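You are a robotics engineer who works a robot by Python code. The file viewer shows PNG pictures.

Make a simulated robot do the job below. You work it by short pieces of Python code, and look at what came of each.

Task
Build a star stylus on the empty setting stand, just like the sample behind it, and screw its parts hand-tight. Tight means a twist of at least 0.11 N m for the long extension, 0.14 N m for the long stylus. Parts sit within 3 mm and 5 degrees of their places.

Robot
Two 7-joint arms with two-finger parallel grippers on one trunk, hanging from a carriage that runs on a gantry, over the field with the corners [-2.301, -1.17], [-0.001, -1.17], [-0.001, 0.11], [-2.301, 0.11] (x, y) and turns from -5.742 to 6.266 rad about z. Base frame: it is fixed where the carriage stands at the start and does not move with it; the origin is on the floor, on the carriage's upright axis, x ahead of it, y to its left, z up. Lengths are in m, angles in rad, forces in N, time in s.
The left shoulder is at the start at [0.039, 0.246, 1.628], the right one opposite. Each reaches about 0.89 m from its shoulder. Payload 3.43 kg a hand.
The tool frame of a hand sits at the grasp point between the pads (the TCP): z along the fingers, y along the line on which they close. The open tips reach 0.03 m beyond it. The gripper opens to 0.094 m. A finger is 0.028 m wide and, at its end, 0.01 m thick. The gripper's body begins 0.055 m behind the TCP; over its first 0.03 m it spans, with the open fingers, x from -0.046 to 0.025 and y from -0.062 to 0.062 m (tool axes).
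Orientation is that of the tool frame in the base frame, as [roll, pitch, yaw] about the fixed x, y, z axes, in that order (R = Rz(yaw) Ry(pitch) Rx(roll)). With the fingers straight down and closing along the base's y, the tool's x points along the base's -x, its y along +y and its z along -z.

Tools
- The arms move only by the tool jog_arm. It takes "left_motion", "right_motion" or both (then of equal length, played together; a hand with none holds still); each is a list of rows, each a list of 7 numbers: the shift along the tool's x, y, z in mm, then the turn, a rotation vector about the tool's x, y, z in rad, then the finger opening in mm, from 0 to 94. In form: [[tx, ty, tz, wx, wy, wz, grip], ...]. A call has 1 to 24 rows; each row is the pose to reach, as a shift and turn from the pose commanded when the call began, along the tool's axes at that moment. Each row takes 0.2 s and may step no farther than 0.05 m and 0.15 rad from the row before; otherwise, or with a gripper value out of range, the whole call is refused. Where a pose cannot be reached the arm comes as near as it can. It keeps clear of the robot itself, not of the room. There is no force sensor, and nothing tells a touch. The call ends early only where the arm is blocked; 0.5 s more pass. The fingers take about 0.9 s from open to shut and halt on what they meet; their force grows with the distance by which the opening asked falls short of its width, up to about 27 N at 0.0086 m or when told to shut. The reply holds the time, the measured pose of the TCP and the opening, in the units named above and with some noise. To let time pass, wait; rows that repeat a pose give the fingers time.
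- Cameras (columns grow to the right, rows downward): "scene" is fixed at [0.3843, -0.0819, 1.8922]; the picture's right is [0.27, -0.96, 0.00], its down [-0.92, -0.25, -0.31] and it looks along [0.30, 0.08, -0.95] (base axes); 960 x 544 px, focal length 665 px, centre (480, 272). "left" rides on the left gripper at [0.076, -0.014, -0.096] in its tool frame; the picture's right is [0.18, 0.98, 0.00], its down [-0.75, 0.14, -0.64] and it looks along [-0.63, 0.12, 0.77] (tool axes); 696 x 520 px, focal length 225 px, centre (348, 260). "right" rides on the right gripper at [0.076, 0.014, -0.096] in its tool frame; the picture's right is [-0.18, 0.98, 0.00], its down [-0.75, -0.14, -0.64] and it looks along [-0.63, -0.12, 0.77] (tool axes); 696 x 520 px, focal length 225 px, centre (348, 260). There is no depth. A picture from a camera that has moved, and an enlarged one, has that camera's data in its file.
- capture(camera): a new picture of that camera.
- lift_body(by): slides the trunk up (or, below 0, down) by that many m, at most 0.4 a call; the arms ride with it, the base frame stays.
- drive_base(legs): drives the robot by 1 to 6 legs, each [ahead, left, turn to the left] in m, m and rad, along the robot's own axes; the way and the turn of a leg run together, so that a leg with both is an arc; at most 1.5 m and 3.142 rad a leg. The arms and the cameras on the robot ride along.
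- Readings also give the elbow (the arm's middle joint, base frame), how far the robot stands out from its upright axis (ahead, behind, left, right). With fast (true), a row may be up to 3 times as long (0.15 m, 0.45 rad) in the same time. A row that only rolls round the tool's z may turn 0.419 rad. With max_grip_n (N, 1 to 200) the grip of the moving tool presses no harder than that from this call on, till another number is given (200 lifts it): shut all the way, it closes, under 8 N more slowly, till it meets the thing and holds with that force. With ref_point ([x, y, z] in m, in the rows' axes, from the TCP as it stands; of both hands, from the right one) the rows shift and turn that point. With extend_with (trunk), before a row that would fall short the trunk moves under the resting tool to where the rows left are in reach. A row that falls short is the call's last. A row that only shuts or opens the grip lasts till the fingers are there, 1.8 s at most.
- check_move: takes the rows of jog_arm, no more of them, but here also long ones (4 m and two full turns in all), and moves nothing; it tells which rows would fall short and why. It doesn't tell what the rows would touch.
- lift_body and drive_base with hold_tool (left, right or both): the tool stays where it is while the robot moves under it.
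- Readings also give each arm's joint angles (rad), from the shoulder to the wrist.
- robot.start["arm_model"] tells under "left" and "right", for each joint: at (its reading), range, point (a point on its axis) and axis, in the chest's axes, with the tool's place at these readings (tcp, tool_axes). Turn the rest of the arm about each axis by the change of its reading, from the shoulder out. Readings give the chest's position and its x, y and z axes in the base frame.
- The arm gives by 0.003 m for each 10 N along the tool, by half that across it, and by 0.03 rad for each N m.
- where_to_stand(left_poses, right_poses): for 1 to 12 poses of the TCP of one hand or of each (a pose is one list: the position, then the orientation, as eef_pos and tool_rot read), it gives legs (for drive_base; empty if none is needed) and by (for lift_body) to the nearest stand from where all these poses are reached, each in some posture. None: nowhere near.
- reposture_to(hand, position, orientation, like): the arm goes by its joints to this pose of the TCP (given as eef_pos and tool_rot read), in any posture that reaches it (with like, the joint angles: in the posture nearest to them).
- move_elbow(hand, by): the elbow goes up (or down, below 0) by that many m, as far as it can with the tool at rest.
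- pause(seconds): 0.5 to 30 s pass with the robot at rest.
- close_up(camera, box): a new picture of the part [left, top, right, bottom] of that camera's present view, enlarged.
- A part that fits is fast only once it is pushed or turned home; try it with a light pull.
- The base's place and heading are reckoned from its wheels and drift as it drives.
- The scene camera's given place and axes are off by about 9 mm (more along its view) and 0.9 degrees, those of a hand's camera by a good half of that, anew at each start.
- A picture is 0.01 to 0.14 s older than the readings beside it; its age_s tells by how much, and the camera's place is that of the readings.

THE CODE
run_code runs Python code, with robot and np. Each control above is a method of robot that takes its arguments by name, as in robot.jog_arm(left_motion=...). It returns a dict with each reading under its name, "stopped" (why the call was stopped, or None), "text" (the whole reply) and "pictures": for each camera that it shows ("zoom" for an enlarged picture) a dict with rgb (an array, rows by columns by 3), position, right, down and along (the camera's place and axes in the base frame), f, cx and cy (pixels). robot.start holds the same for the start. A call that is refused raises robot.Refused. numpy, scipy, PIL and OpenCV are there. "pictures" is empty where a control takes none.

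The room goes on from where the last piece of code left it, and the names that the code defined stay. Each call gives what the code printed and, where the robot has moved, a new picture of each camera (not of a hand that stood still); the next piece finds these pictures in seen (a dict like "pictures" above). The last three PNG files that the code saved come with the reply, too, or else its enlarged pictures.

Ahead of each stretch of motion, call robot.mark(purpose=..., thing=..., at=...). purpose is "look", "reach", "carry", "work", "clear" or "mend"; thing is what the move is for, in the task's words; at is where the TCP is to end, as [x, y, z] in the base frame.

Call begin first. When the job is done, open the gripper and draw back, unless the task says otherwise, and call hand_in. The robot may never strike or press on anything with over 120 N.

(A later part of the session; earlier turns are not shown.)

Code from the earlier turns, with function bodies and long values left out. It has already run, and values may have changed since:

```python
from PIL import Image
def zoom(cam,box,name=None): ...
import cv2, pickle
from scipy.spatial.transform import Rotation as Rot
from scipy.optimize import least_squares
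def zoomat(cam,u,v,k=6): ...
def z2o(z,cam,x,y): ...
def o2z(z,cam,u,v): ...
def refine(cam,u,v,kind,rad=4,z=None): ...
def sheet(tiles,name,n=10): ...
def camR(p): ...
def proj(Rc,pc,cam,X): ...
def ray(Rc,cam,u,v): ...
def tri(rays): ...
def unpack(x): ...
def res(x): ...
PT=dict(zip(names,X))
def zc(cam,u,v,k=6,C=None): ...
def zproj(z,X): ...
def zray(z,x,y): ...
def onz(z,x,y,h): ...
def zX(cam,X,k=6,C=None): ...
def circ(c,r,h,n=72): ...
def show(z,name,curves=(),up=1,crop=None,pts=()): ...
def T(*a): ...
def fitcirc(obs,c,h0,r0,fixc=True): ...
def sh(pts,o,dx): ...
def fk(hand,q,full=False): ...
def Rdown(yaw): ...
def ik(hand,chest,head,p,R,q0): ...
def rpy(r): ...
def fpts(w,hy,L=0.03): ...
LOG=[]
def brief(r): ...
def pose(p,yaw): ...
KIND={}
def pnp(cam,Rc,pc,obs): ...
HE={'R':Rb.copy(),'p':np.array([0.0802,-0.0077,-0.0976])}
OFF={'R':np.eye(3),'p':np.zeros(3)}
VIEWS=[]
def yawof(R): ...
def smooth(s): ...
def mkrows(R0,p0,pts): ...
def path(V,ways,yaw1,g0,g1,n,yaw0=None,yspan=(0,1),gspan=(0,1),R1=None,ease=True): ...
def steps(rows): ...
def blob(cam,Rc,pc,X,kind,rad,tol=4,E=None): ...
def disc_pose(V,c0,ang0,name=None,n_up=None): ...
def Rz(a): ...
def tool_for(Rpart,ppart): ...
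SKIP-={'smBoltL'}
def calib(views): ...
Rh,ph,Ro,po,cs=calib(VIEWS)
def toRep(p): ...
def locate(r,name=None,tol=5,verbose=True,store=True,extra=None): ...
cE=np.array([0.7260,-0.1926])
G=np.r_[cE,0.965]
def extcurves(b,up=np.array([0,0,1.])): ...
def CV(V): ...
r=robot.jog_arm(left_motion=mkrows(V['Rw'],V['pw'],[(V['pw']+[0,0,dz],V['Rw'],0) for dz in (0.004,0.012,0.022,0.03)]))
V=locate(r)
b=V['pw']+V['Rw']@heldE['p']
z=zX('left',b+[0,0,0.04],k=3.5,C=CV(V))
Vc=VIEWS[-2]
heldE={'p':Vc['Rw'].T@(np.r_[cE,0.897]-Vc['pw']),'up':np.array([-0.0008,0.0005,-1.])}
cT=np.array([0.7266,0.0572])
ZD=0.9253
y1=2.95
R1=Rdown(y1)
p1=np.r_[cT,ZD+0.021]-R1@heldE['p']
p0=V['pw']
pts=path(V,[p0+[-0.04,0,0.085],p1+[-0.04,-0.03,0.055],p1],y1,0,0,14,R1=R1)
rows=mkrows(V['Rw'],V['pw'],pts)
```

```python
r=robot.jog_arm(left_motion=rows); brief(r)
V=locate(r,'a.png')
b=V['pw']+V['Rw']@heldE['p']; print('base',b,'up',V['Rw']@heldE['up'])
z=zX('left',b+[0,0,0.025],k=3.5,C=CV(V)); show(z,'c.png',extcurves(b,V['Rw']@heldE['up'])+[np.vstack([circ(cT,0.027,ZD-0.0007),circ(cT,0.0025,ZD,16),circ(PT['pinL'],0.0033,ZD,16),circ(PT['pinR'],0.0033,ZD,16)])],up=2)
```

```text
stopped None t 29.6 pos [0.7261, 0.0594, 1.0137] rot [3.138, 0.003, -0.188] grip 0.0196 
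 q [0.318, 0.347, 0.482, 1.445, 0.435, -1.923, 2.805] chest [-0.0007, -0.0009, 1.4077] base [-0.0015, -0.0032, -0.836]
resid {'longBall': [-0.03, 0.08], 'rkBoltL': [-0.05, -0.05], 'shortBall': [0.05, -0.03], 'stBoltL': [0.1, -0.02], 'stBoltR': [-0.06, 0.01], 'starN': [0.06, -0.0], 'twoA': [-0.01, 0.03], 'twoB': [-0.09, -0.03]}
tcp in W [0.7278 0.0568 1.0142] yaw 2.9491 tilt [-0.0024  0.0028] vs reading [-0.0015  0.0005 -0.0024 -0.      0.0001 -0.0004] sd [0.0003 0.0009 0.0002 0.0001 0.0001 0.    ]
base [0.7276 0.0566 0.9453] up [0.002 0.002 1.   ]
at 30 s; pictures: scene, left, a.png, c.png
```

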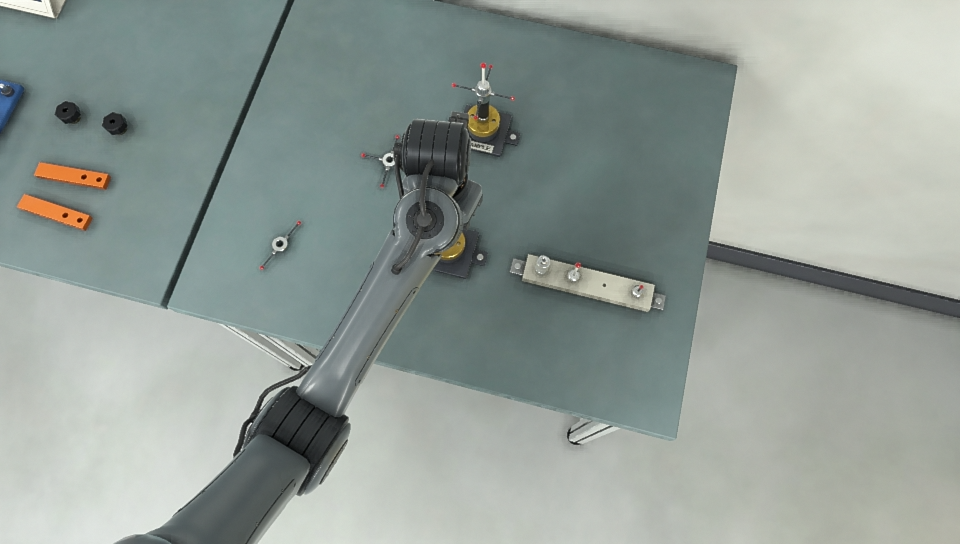

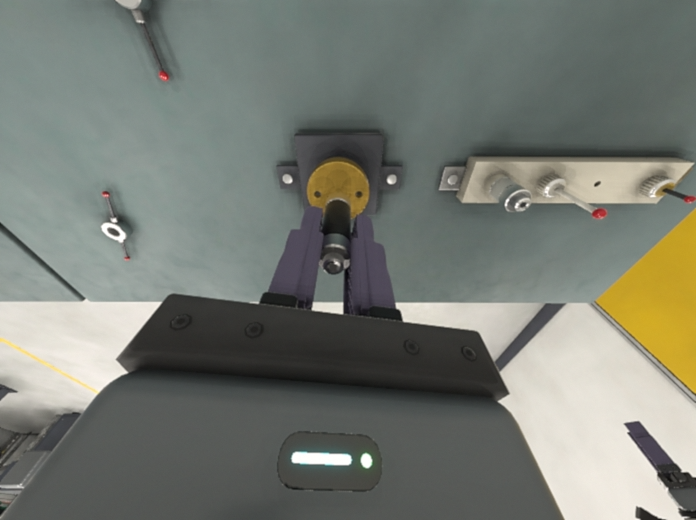

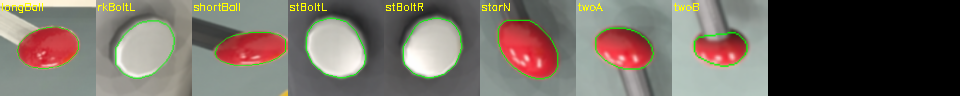

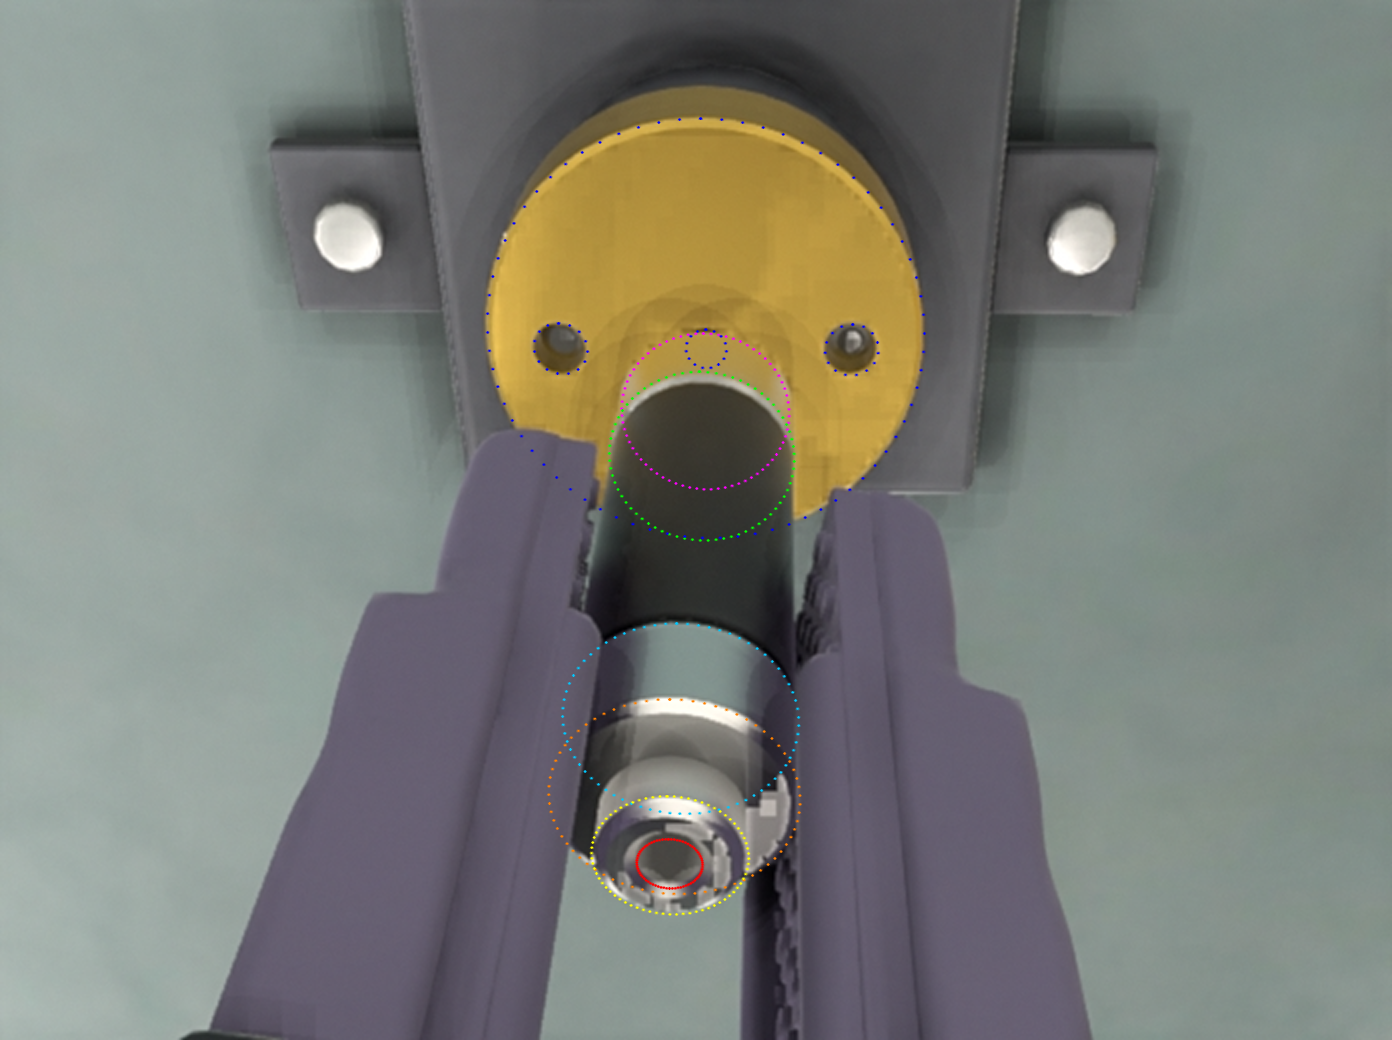

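```python
def base(V,h): return V['pw']+V['Rw']@h['p']
R1=Rdown(yawof(V['Rw'])); p1=np.r_[cT,ZD+0.0125]-R1@heldE['p']
pts=path(V,[p1+[0,0,0.004],p1],yawof(R1),0,0,3,R1=R1)
r=robot.jog_arm(left_motion=mkrows(V['Rw'],V['pw'],pts)); brief(r)
V=locate(r); b=base(V,heldE); print('base',b-np.r_[cT,ZD],'up',V['Rw']@heldE['up'])
z=zX('scene',np.r_[cT,0.94]); show(z,'b.png',up=1)
z=zX('left',b+[0,0,0.025],k=3.5,C=CV(V)); show(z,'c.png',extcurves(b,V['Rw']@heldE['up']),up=2)
```

```text
stopped None t 30.7 pos [0.725, 0.0598, 1.0046] rot [3.138, 0.004, -0.194] grip 0.0196 
 q [0.312, 0.339, 0.485, 1.438, 0.435, -1.908, 2.8] chest [-0.0007, -0.001, 1.4077] base [-0.0015, -0.0032, -0.836]
resid {'longBall': [0.03, 0.08], 'rkBoltL': [-0.03, -0.1], 'stBoltL': [0.06, -0.04], 'stBoltR': [-0.05, -0.02], 'starN': [-0.01, 0.02], 'twoA': [0.04, 0.04], 'twoB': [-0.05, -0.02]}
tcp in W [0.7265 0.0565 1.0073] yaw 2.9463 tilt [-0.0023  0.003 ] vs reading [-0.0016 -0.0003  0.0008 -0.0003 -0.0005  0.0018] sd [0.0004 0.0008 0.0002 0.0001 0.0001 0.0001]
base [-0.0004 -0.0008  0.0131] up [0.0022 0.002  1.    ]
at 31 s; pictures: scene, left, b.png, c.png
```

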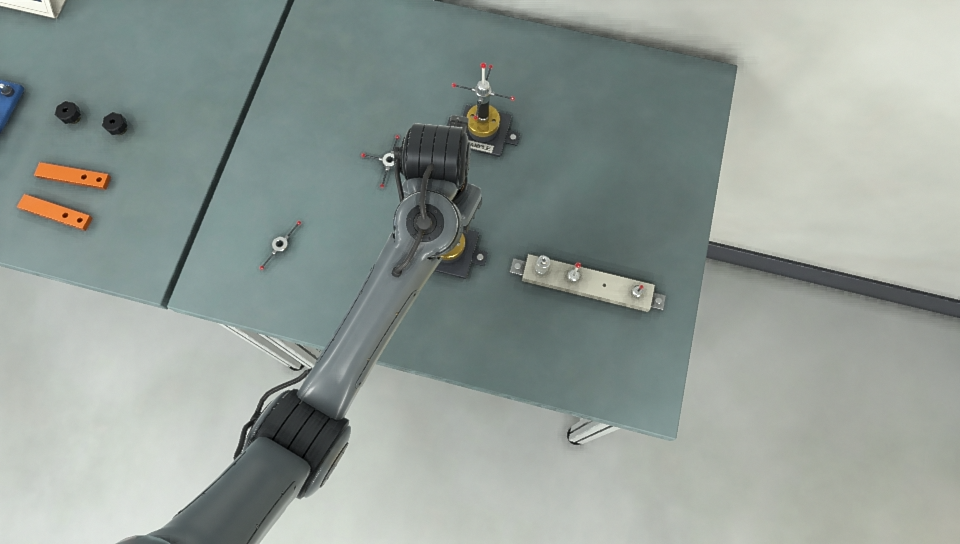

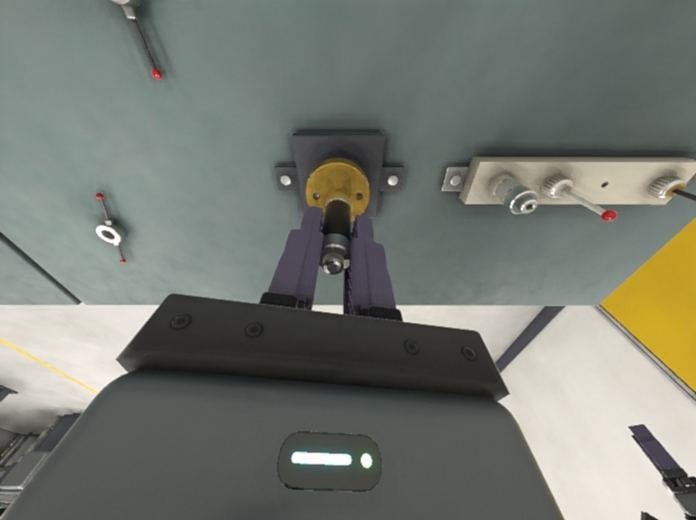

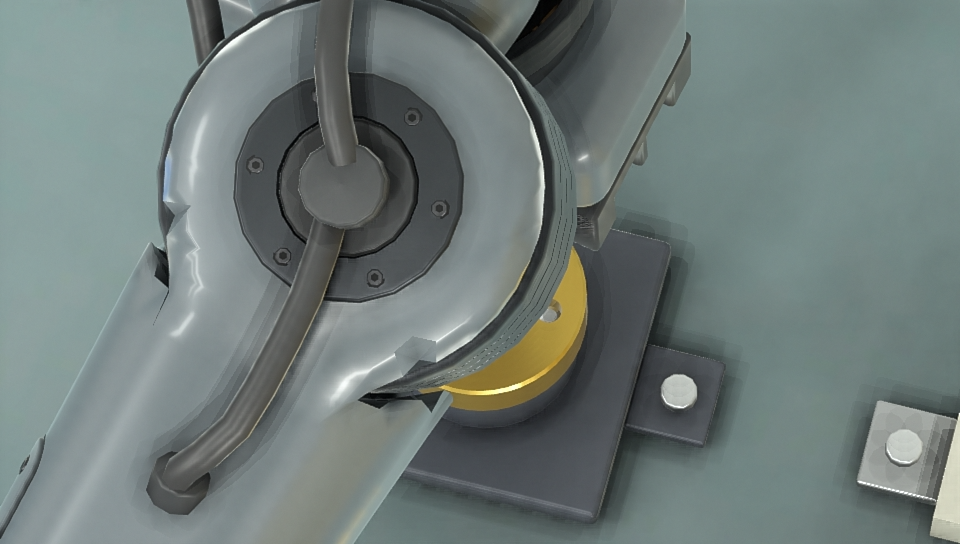

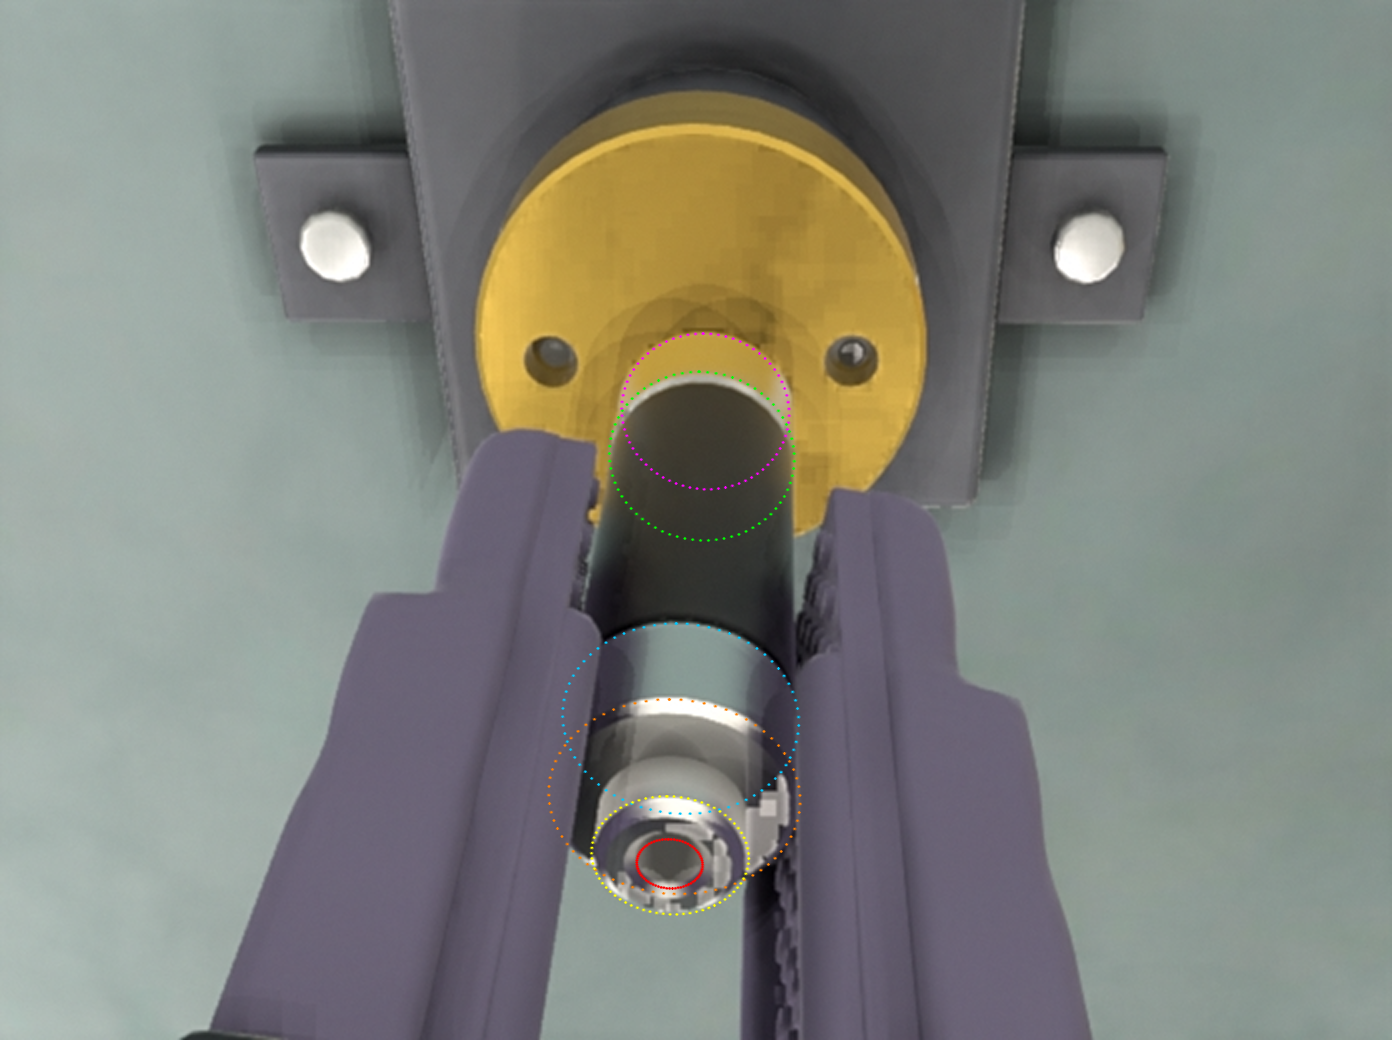

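```python
def rel(V,ds,g=0,rots=None):
    """rows for shifts given in W, relative to the commanded pose"""
    return [[float(a) for a in np.r_[V['Rw'].T@np.array(d)*1000,(np.zeros(3) if rots is None else rots[i]),g]] for i,d in enumerate(ds)]
r=robot.jog_arm(left_motion=rel(V,[[0.0002,0.0007,-0.0015],[0.0002,0.0007,-0.0035],[0.0002,0.0007,-0.0055]])); brief(r)
V=locate(r); b=base(V,heldE); print('base',b-np.r_[cT,ZD],'up',V['Rw']@heldE['up'])
z=zX('left',b+[0,0,0.025],k=3.5,C=CV(V)); show(z,'c.png',extcurves(b,V['Rw']@heldE['up']),up=1.5)
```

```text
stopped None t 31.8 pos [0.7247, 0.0601, 1.0009] rot [-3.138, -0.004, -0.195] grip 0.0196 
 q [0.309, 0.332, 0.487, 1.431, 0.438, -1.887, 2.796] chest [-0.0006, -0.001, 1.4077] base [-0.0015, -0.0032, -0.836]
resid {'longBall': [0.06, 0.05], 'rkBoltL': [-0.08, -0.04], 'stBoltL': [0.04, -0.12], 'stBoltR': [-0.07, -0.02], 'starN': [0.03, 0.03], 'twoA': [0.04, 0.07], 'twoB': [-0.09, -0.02]}
tcp in W [0.7269 0.0567 1.0016] yaw 2.9462 tilt [ 0.0004 -0.0051] vs reading [-0.0044  0.0008  0.0016  0.0004 -0.0007 -0.0002] sd [0.0005 0.0008 0.0002 0.0001 0.0001 0.0001]
base [ 0.0006 -0.0005  0.0074] up [-0.006  -0.0008  1.    ]
at 32 s; pictures: scene, left, c.png
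```

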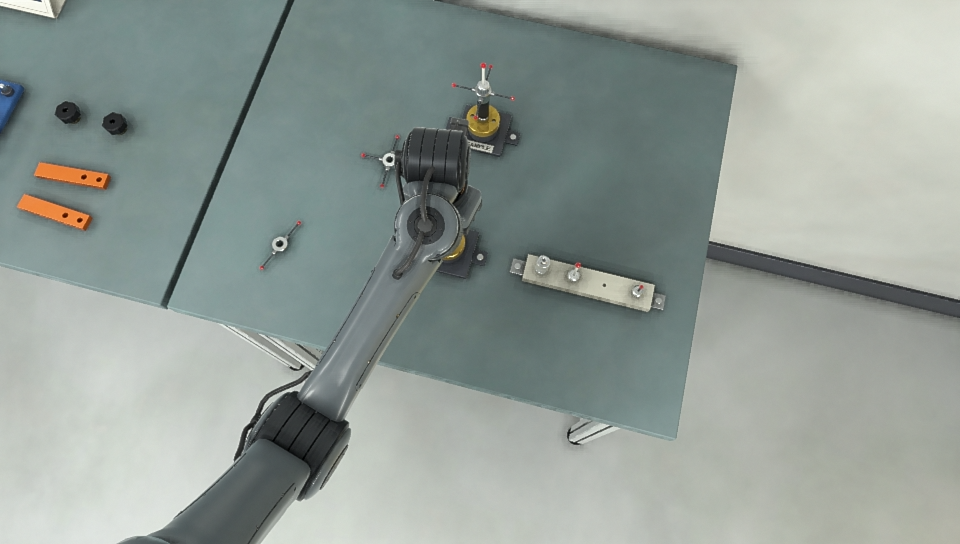

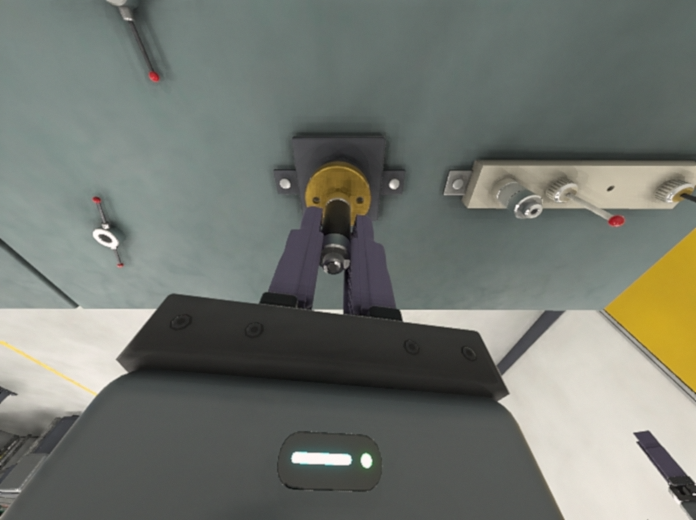

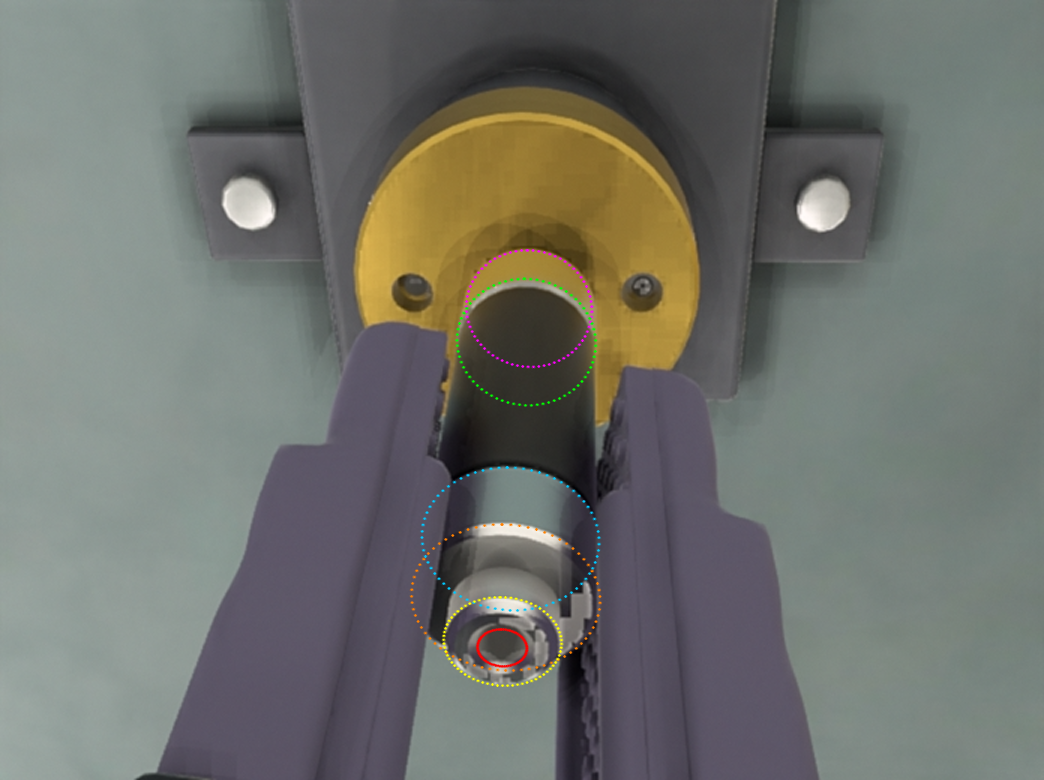

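```python
r=robot.jog_arm(left_motion=rel(V,[[-0.0004,0.0004,-0.001],[-0.0004,0.0004,-0.003],[-0.0004,0.0004,-0.0055]])); brief(r)
V=locate(r); b=base(V,heldE); print('base',b-np.r_[cT,ZD],'up',V['Rw']@heldE['up'])
z=zX('left',b+[0,0,0.025],k=3.5,C=CV(V)); show(z,'c.png',extcurves(b,V['Rw']@heldE['up']),up=1.5)
```

```text
stopped None t 32.7 pos [0.7243, 0.0607, 0.995] rot [-3.14, -0.005, -0.195] grip 0.0196 
 q [0.304, 0.342, 0.459, 1.415, 0.529, -1.88, 2.728] chest [-0.0005, -0.0011, 1.4084] base [-0.0015, -0.0032, -0.836]
resid {'longBall': [0.05, 0.05], 'rkBoltL': [-0.06, -0.07], 'stBoltL': [0.05, -0.03], 'stBoltR': [-0.08, -0.02], 'starN': [0.02, 0.02], 'twoA': [0.03, 0.06], 'twoB': [-0.06, -0.03]}
tcp in W [0.7265 0.0574 0.9973] yaw 2.9471 tilt [-0.0013 -0.0061] vs reading [-0.0039  0.0004  0.0026  0.0004 -0.0006  0.0014] sd [0.0004 0.0008 0.0002 0.0001 0.0001 0.    ]
base [0.0003 0.0002 0.0031] up [-0.007   0.0009  1.    ]
at 33 s; pictures: scene, left, c.png
```

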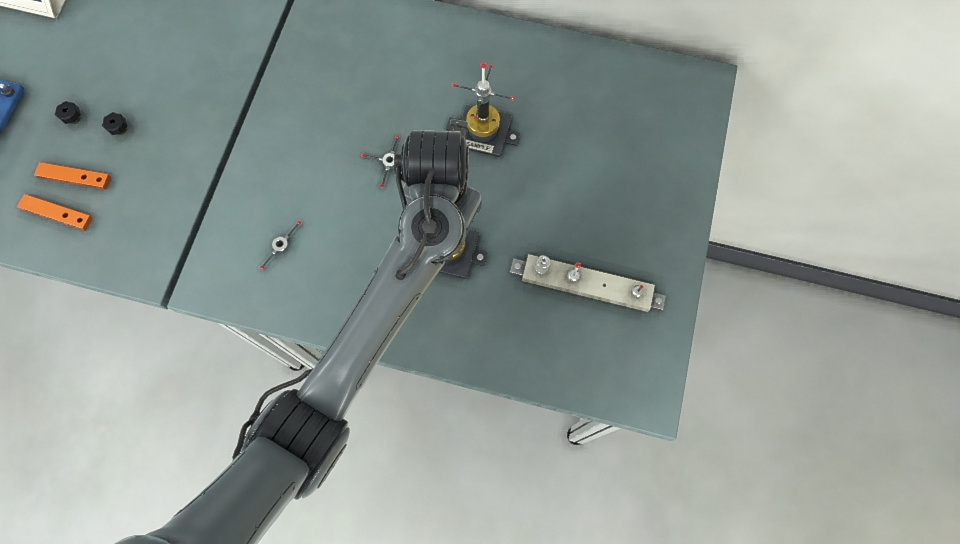

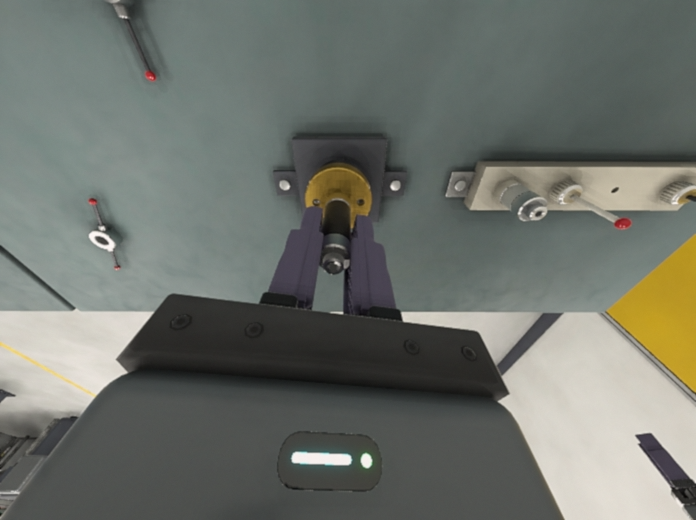

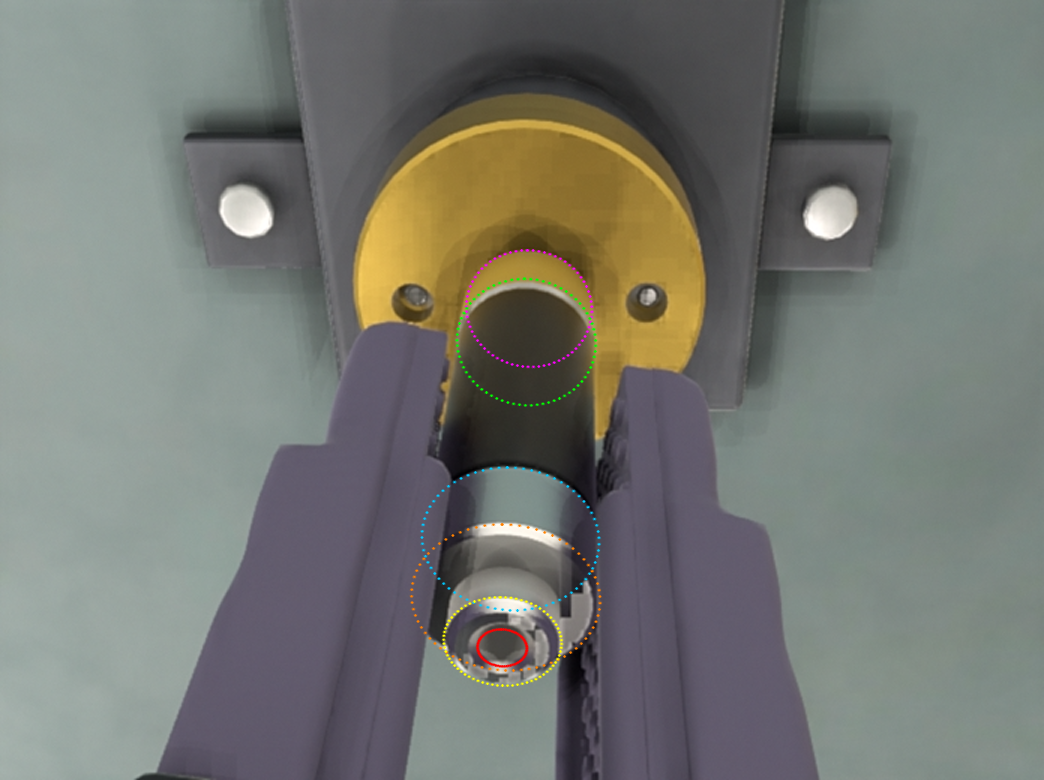

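```python
def screwrows(V,total,dz,n,g=0,tilt=(0,0),shift=(0,0),pivot=0.0,lead=4):
    """clockwise (seen from above) roll by total; shift, press and tilt fixes are spread over the first rows"""
    rows=[];a=0
    leadang=[min(0.14,total/n)*k for k in (0.6,1,1,1,1,1,1,1)][:lead]
    rest=(total-sum(leadang))/max(n-lead,1)
    for i in range(n):
        a+=leadang[i] if i<lead else rest
        s=min((i+1)/lead,1) if lead else 1
        T=Rot.from_rotvec(V['Rw'].T@np.array([tilt[0],tilt[1],0])*s)
        t=V['Rw'].T@np.array([shift[0],shift[1],0])*s+np.array([0,0,dz*s])+(np.array([0,0,pivot])-T.apply([0,0,pivot]))
        w=(T*Rot.from_rotvec([0,0,a])).as_rotvec()
        if a>2.5 and w[2]<0: nn=np.linalg.norm(w); w=w-w/nn*2*np.pi
        if a<-2.5 and w[2]>0: nn=np.linalg.norm(w); w=w-w/nn*2*np.pi
        rows.append([float(x) for x in np.r_[t*1000,w,g]])
    return rows
rows=screwrows(V,2.9,0.0012,12,tilt=(0.0005,0.003),pivot=0.072); print(np.array(rows)); print(robot.check_move(left_motion=rows)['text'])
robot.mark(purpose='work',thing='screw in the long extension',at=toRep([cT[0],cT[1],ZD+0.069]))
y0=yawof(V['Rw'])
r=robot.jog_arm(left_motion=rows); brief(r)
V=locate(r); b=base(V,heldE); print('base',b-np.r_[cT,ZD],'up',V['Rw']@heldE['up'],'turned',y0-yawof(V['Rw']))
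z=zX('left',b+[0,0,0.025],k=3.5,C=CV(V)); show(z,'c.png',extcurves(b,V['Rw']@heldE['up']),up=1.5)
```

```text
[[ 0.0547 -0.0016  0.3    -0.0001 -0.0008  0.084   0.    ]
 [ 0.1094 -0.0032  0.6001 -0.0002 -0.0015  0.224   0.    ]
 [ 0.1642 -0.0048  0.9002 -0.0005 -0.0022  0.364   0.    ]
 [ 0.2189 -0.0064  1.2003 -0.0009 -0.003   0.504   0.    ]
 [ 0.2189 -0.0064  1.2003 -0.0013 -0.0028  0.8035  0.    ]
 [ 0.2189 -0.0064  1.2003 -0.0018 -0.0027  1.103   0.    ]
 [ 0.2189 -0.0064  1.2003 -0.0022 -0.0025  1.4025  0.    ]
 [ 0.2189 -0.0064  1.2003 -0.0027 -0.0022  1.702   0.    ]
 [ 0.2189 -0.0064  1.2003 -0.0031 -0.0019  2.0015  0.    ]
 [ 0.2189 -0.0064  1.2003 -0.0035 -0.0015  2.301   0.    ]
 [ 0.2189 -0.0064  1.2003 -0.004  -0.001   2.6005  0.    ]
 [ 0.2189 -0.0064  1.2003 -0.0044 -0.0004  2.9     0.    ]]
every row is in reach
stopped None t 35.6 pos [0.7243, 0.0606, 0.9946] rot [-3.141, -0.003, -3.091] grip 0.0196 
 q [0.431, 0.211, 0.862, 1.391, -0.649, -1.895, 0.642] chest [-0.0004, -0.0009, 1.4076] base [-0.0015, -0.0032, -0.836]
resid {'rkBoltL': [0.01, -0.02], 'stBoltL': [-0.07, -0.03], 'stBoltR': [-0.04, 0.04], 'starL': [0.02, -0.01], 'starN': [0.06, -0.03], 'twoA': [0.04, -0.0], 'twoB': [-0.01, 0.04]}
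tcp in W [0.7274 0.0574 0.9969] yaw 0.0485 tilt [0.0019 0.0016] vs reading [ 0.0006 -0.0001 -0.      0.0013 -0.0005  0.0014] sd [0.0006 0.0007 0.0003 0.0001 0.0001 0.0001]
base [0.0008 0.0003 0.0027] up [ 0.0024 -0.0014  1.    ] turned 2.8985791675552997
at 36 s; pictures: scene, left, c.png
```

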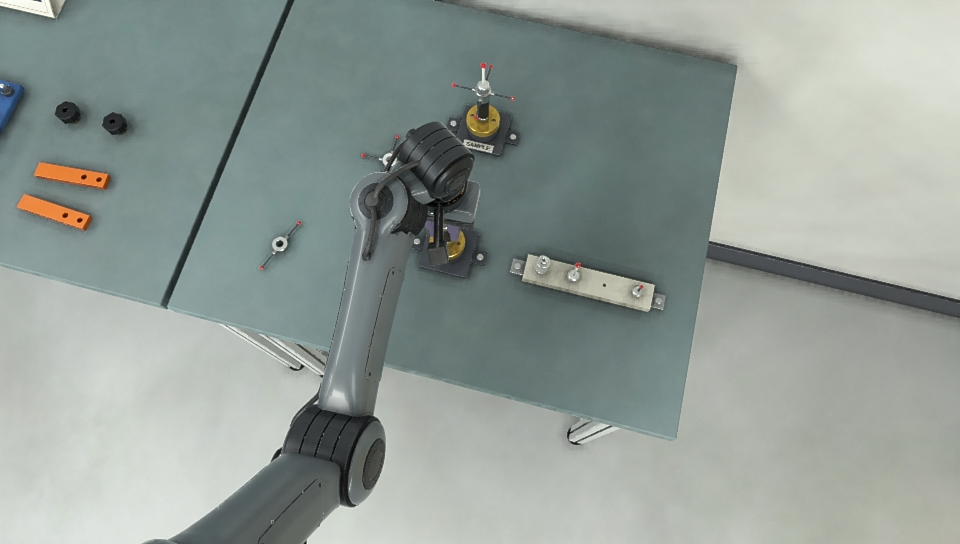

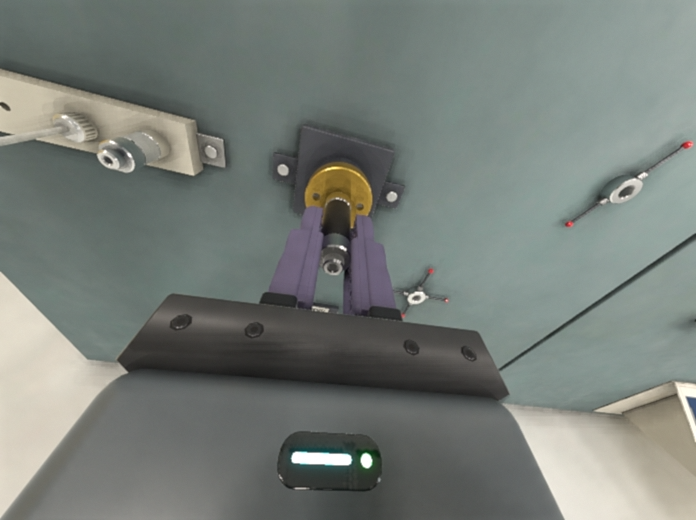

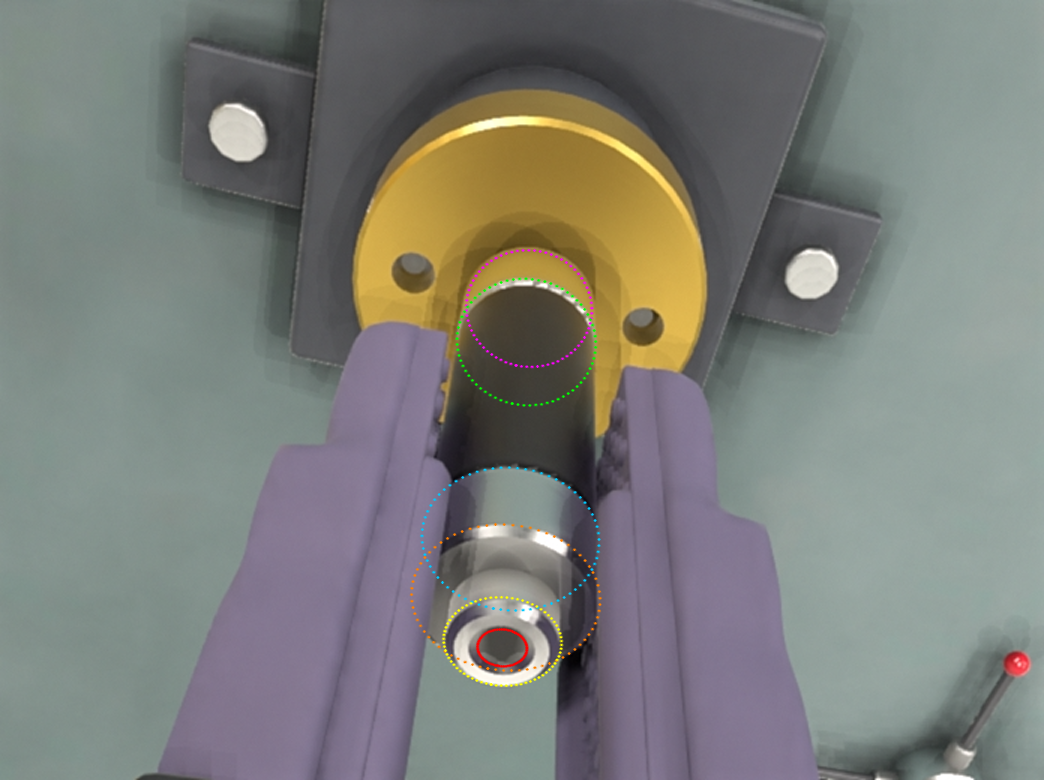

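```python
for tot in (3.6,4.0,4.4):
    rows=screwrows(V,tot,0.0003,13,shift=(-0.0003,-0.0001),lead=1); print(tot,robot.check_move(left_motion=rows)['text'])
```

```text
3.6 left hand would fall short: row 2, 3, 4, 5, 6, 7, 8, 9, 10, 11, 12 (row 2: the arm would meet the robot's body; short by 0.0 m and 0.157 rad; another posture of the arm reaches the last pose; with extend_with the robot looks for a place from which the rows are in reach)
4.0 left hand would fall short: row 2, 3, 4, 5, 6, 7, 8, 9, 10, 11 (row 2: the arm would meet the robot's body; short by 0.0 m and 0.192 rad; another posture of the arm reaches the last pose; with extend_with the robot looks for a place from which the rows are in reach)
4.4 left hand would fall short: row 2, 3, 4, 5, 6, 7, 8, 9, 10 (row 2: the arm would meet the robot's body; short by 0.0 m and 0.227 rad; another posture of the arm reaches the last pose; with extend_with the robot looks for a place from which the rows are in reach)
at 36 s; pictures: scene
```

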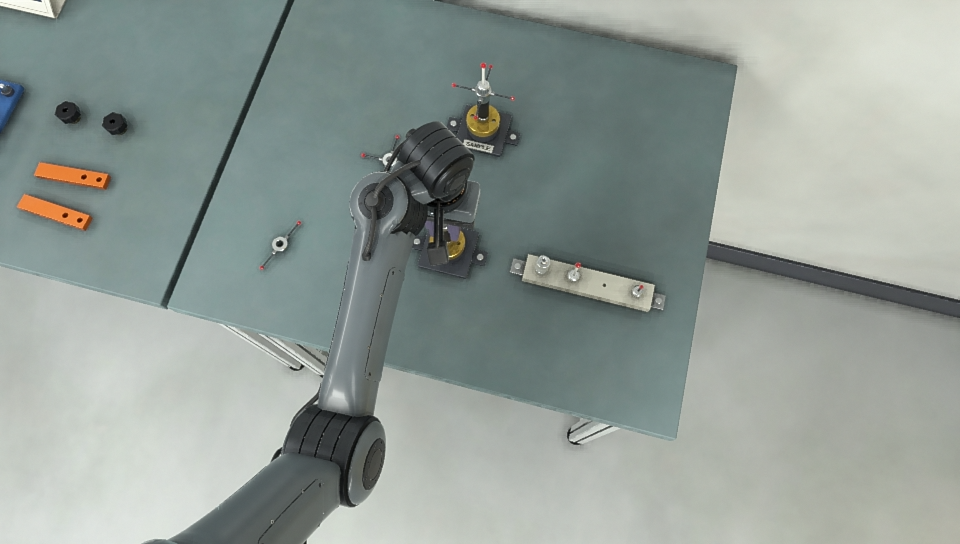

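```python
for cz in (1.408,1.48,1.51,1.54):
    print(cz,[np.round(ik('left',np.array([0,0,cz]),-0.836,[0.725,0.06,zz_],Rdown(0),np.array(LOG[-1]['left_joint angles']))[0][[3,4,5]],2) for zz_ in (0.995,1.04)])
r=robot.lift_body(by=0.10,hold_tool='left'); brief(r); print(r['text'][-120:])
V=locate(r); b=base(V,heldE); print('base',b-np.r_[cT,ZD],'up',V['Rw']@heldE['up'])
z=zX('left',b+[0,0,0.025],k=3.5,C=CV(V)); show(z,'c.png',extcurves(b,V['Rw']@heldE['up']),up=1.5)
for tot in (3.6,4.0,4.4):
    rows=screwrows(V,tot,0.0003,13,shift=(-0.0003,-0.0001),lead=1); print(tot,robot.check_move(left_motion=rows)['text'])
```

```text
1.408 [array([ 1.44,  0.1 , -1.86]), array([ 1.52,  0.07, -1.97])]
1.48 [array([ 1.24, -0.55, -1.67]), array([ 1.39,  0.15, -1.79])]
1.51 [array([ 1.1 , -0.74, -1.56]), array([ 1.3 ,  0.36, -1.72])]
1.54 [array([ 0.97, -0.8 , -1.42]), array([ 1.17, -0.67, -1.62])]
stopped None t 37.6 pos [0.7252, 0.0603, 0.9957] rot [3.141, 0.0, -3.093] grip 0.0195 
 q [0.33, 0.304, 0.738, 1.138, -0.651, -1.585, 0.745] chest [-0.0009, -0.0002, 1.5051] base [-0.0015, -0.0032, -0.836]
on: [-0.0009, -0.0002, 1.5051]
chest axes: [[0.6718, -0.7407, 0.0002], [0.7407, 0.6718, 0.0001], [-0.0002, 0.0001, 1.0]]
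resid {'rkBoltL': [-0.01, -0.01], 'stBoltL': [0.0, -0.02], 'stBoltR': [-0.01, 0.03], 'starF': [-0.13, 0.01], 'starL': [0.05, 0.02], 'starN': [0.05, -0.05], 'twoA': [0.04, -0.03], 'twoB': [-0.03, 0.04]}
tcp in W [0.7277 0.0575 0.9963] yaw 0.045 tilt [ 0.0021 -0.0018] vs reading [-0.0006 -0.0005 -0.0015  0.0007 -0.0001 -0.0002] sd [0.0006 0.0006 0.0003 0.0001 0.0001 0.0001]
base [0.0013 0.0004 0.0022] up [-0.001  -0.0015  1.    ]
3.6 every row is in reach
4.0 every row is in reach
4.4 every row is in reach
at 38 s; pictures: scene, right, c.png
```

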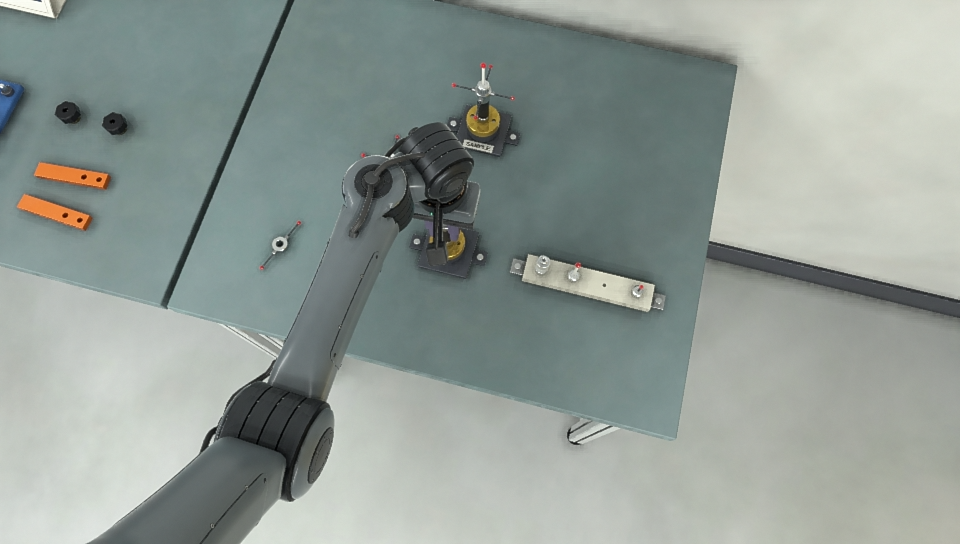

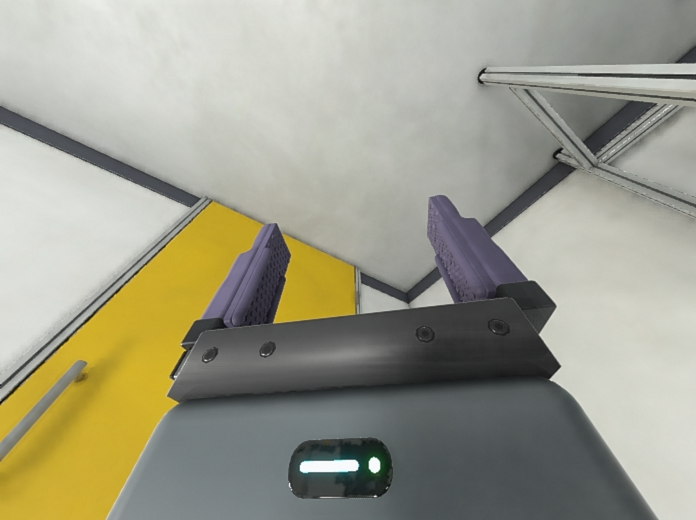

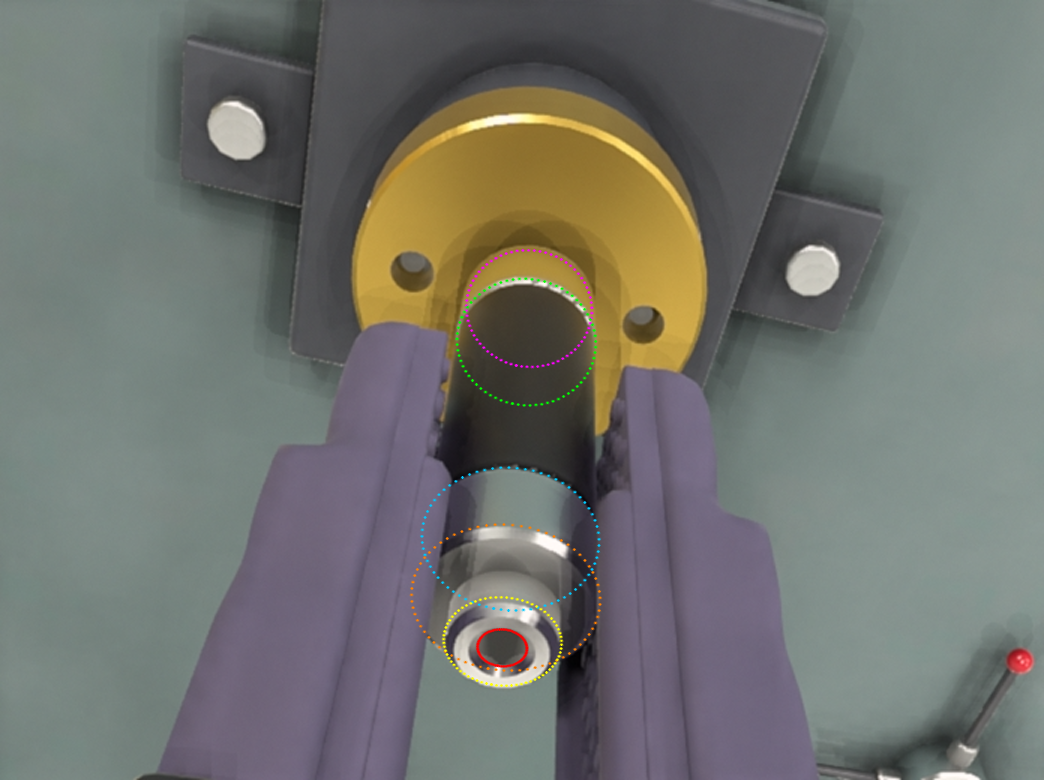

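```python
rows=screwrows(V,4.0,0.0002,13,shift=(-0.0009,-0.0002),lead=1)
y0=yawof(V['Rw'])
r=robot.jog_arm(left_motion=rows); brief(r)
V=locate(r); b=base(V,heldE); print('base',b-np.r_[cT,ZD],'up',V['Rw']@heldE['up'],'turned',(y0-yawof(V['Rw']))%(2*np.pi))
z=zX('left',b+[0,0,0.025],k=3.5,C=CV(V)); show(z,'c.png',extcurves(np.r_[cT,b[2]]),up=2)
```

```text
stopped None t 40.6 pos [0.723, 0.0607, 0.9937] rot [-3.134, 0.001, -0.81] grip 0.0196 
 q [0.443, 0.801, -0.117, 0.85, -1.354, -0.785, -2.131] chest [-0.0001, -0.0001, 1.5068] base [-0.0015, -0.0032, -0.836]
resid {'rkBoltL': [0.06, -0.07], 'stBoltL': [-0.14, -0.04], 'stBoltR': [-0.09, 0.09], 'starF': [-0.01, -0.17], 'starL': [0.16, 0.02], 'starN': [0.02, 0.01], 'starR': [0.01, 0.06], 'twoA': [-0.02, 0.07]}
tcp in W [0.7255 0.0572 0.9945] yaw 2.3307 tilt [ 0.0068 -0.0031] vs reading [-0.0012  0.003   0.0012  0.0007 -0.0008 -0.0001] sd [0.0008 0.0009 0.0003 0.0001 0.0001 0.0001]
base [-0.0009  0.0006  0.0003] up [-0.004  -0.0066  1.    ] turned 3.997493281261194
at 41 s; pictures: scene, left, c.png
```

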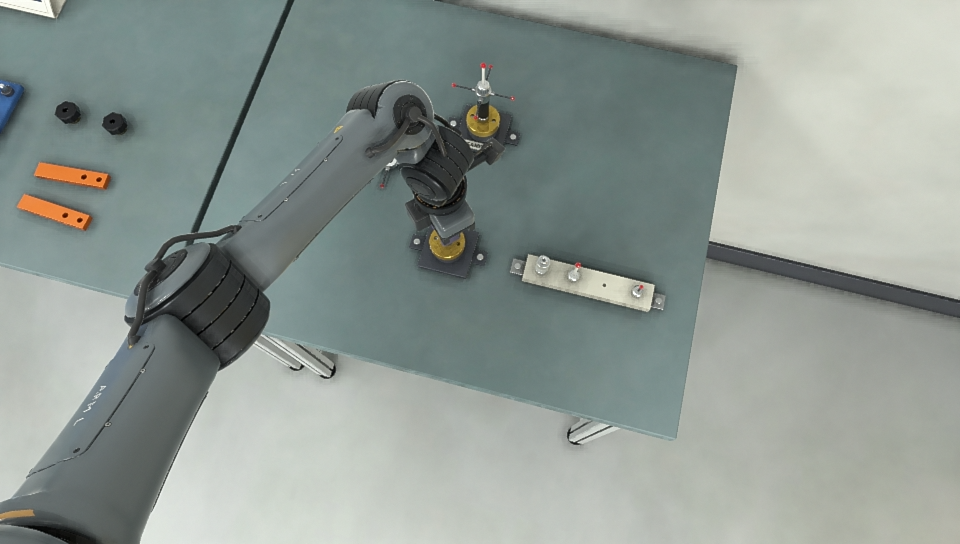

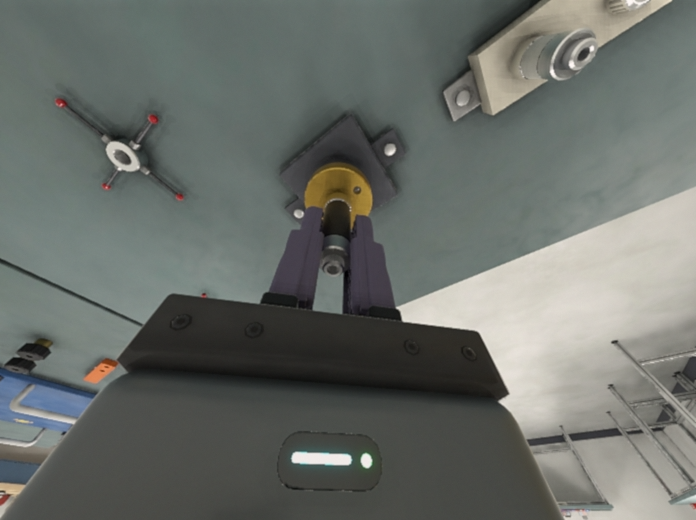

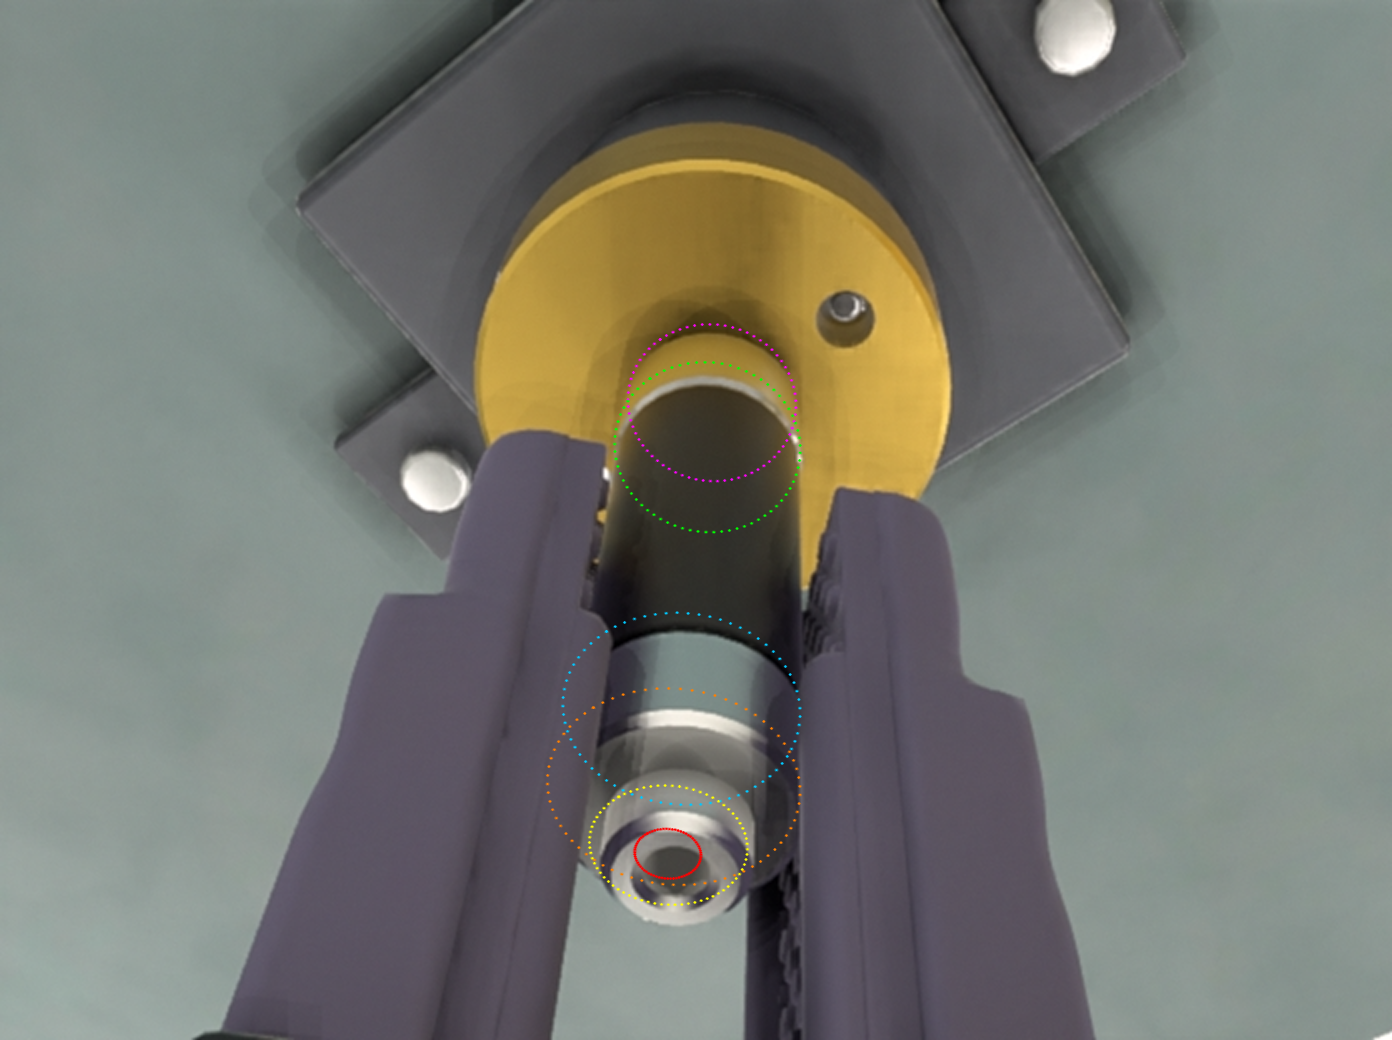

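```python
zs=zX('scene',np.r_[cT,0.94]); zs_sample=zX('scene',[0.9463,0.0567,0.94])
a,_=show(zs,None,[circ(cT,0.027,ZD-0.0007),circ(cT,0.0095,ZD),circ(cT,0.01,ZD+0.011)],up=4,crop=(np.r_[cT,0.93],260,260))
b_,_=show(zs,None,[],up=4,crop=(np.r_[cT,0.93],260,260))
Image.fromarray(np.hstack([a,b_])).save('a.png')
z=zX('left',np.r_[cT,0.96],k=6,C=CV(V)); show(z,'c.png',extcurves(np.r_[cT,ZD+0.0022]),up=2.5)
```

```text
at 41 s; pictures: c.png
```

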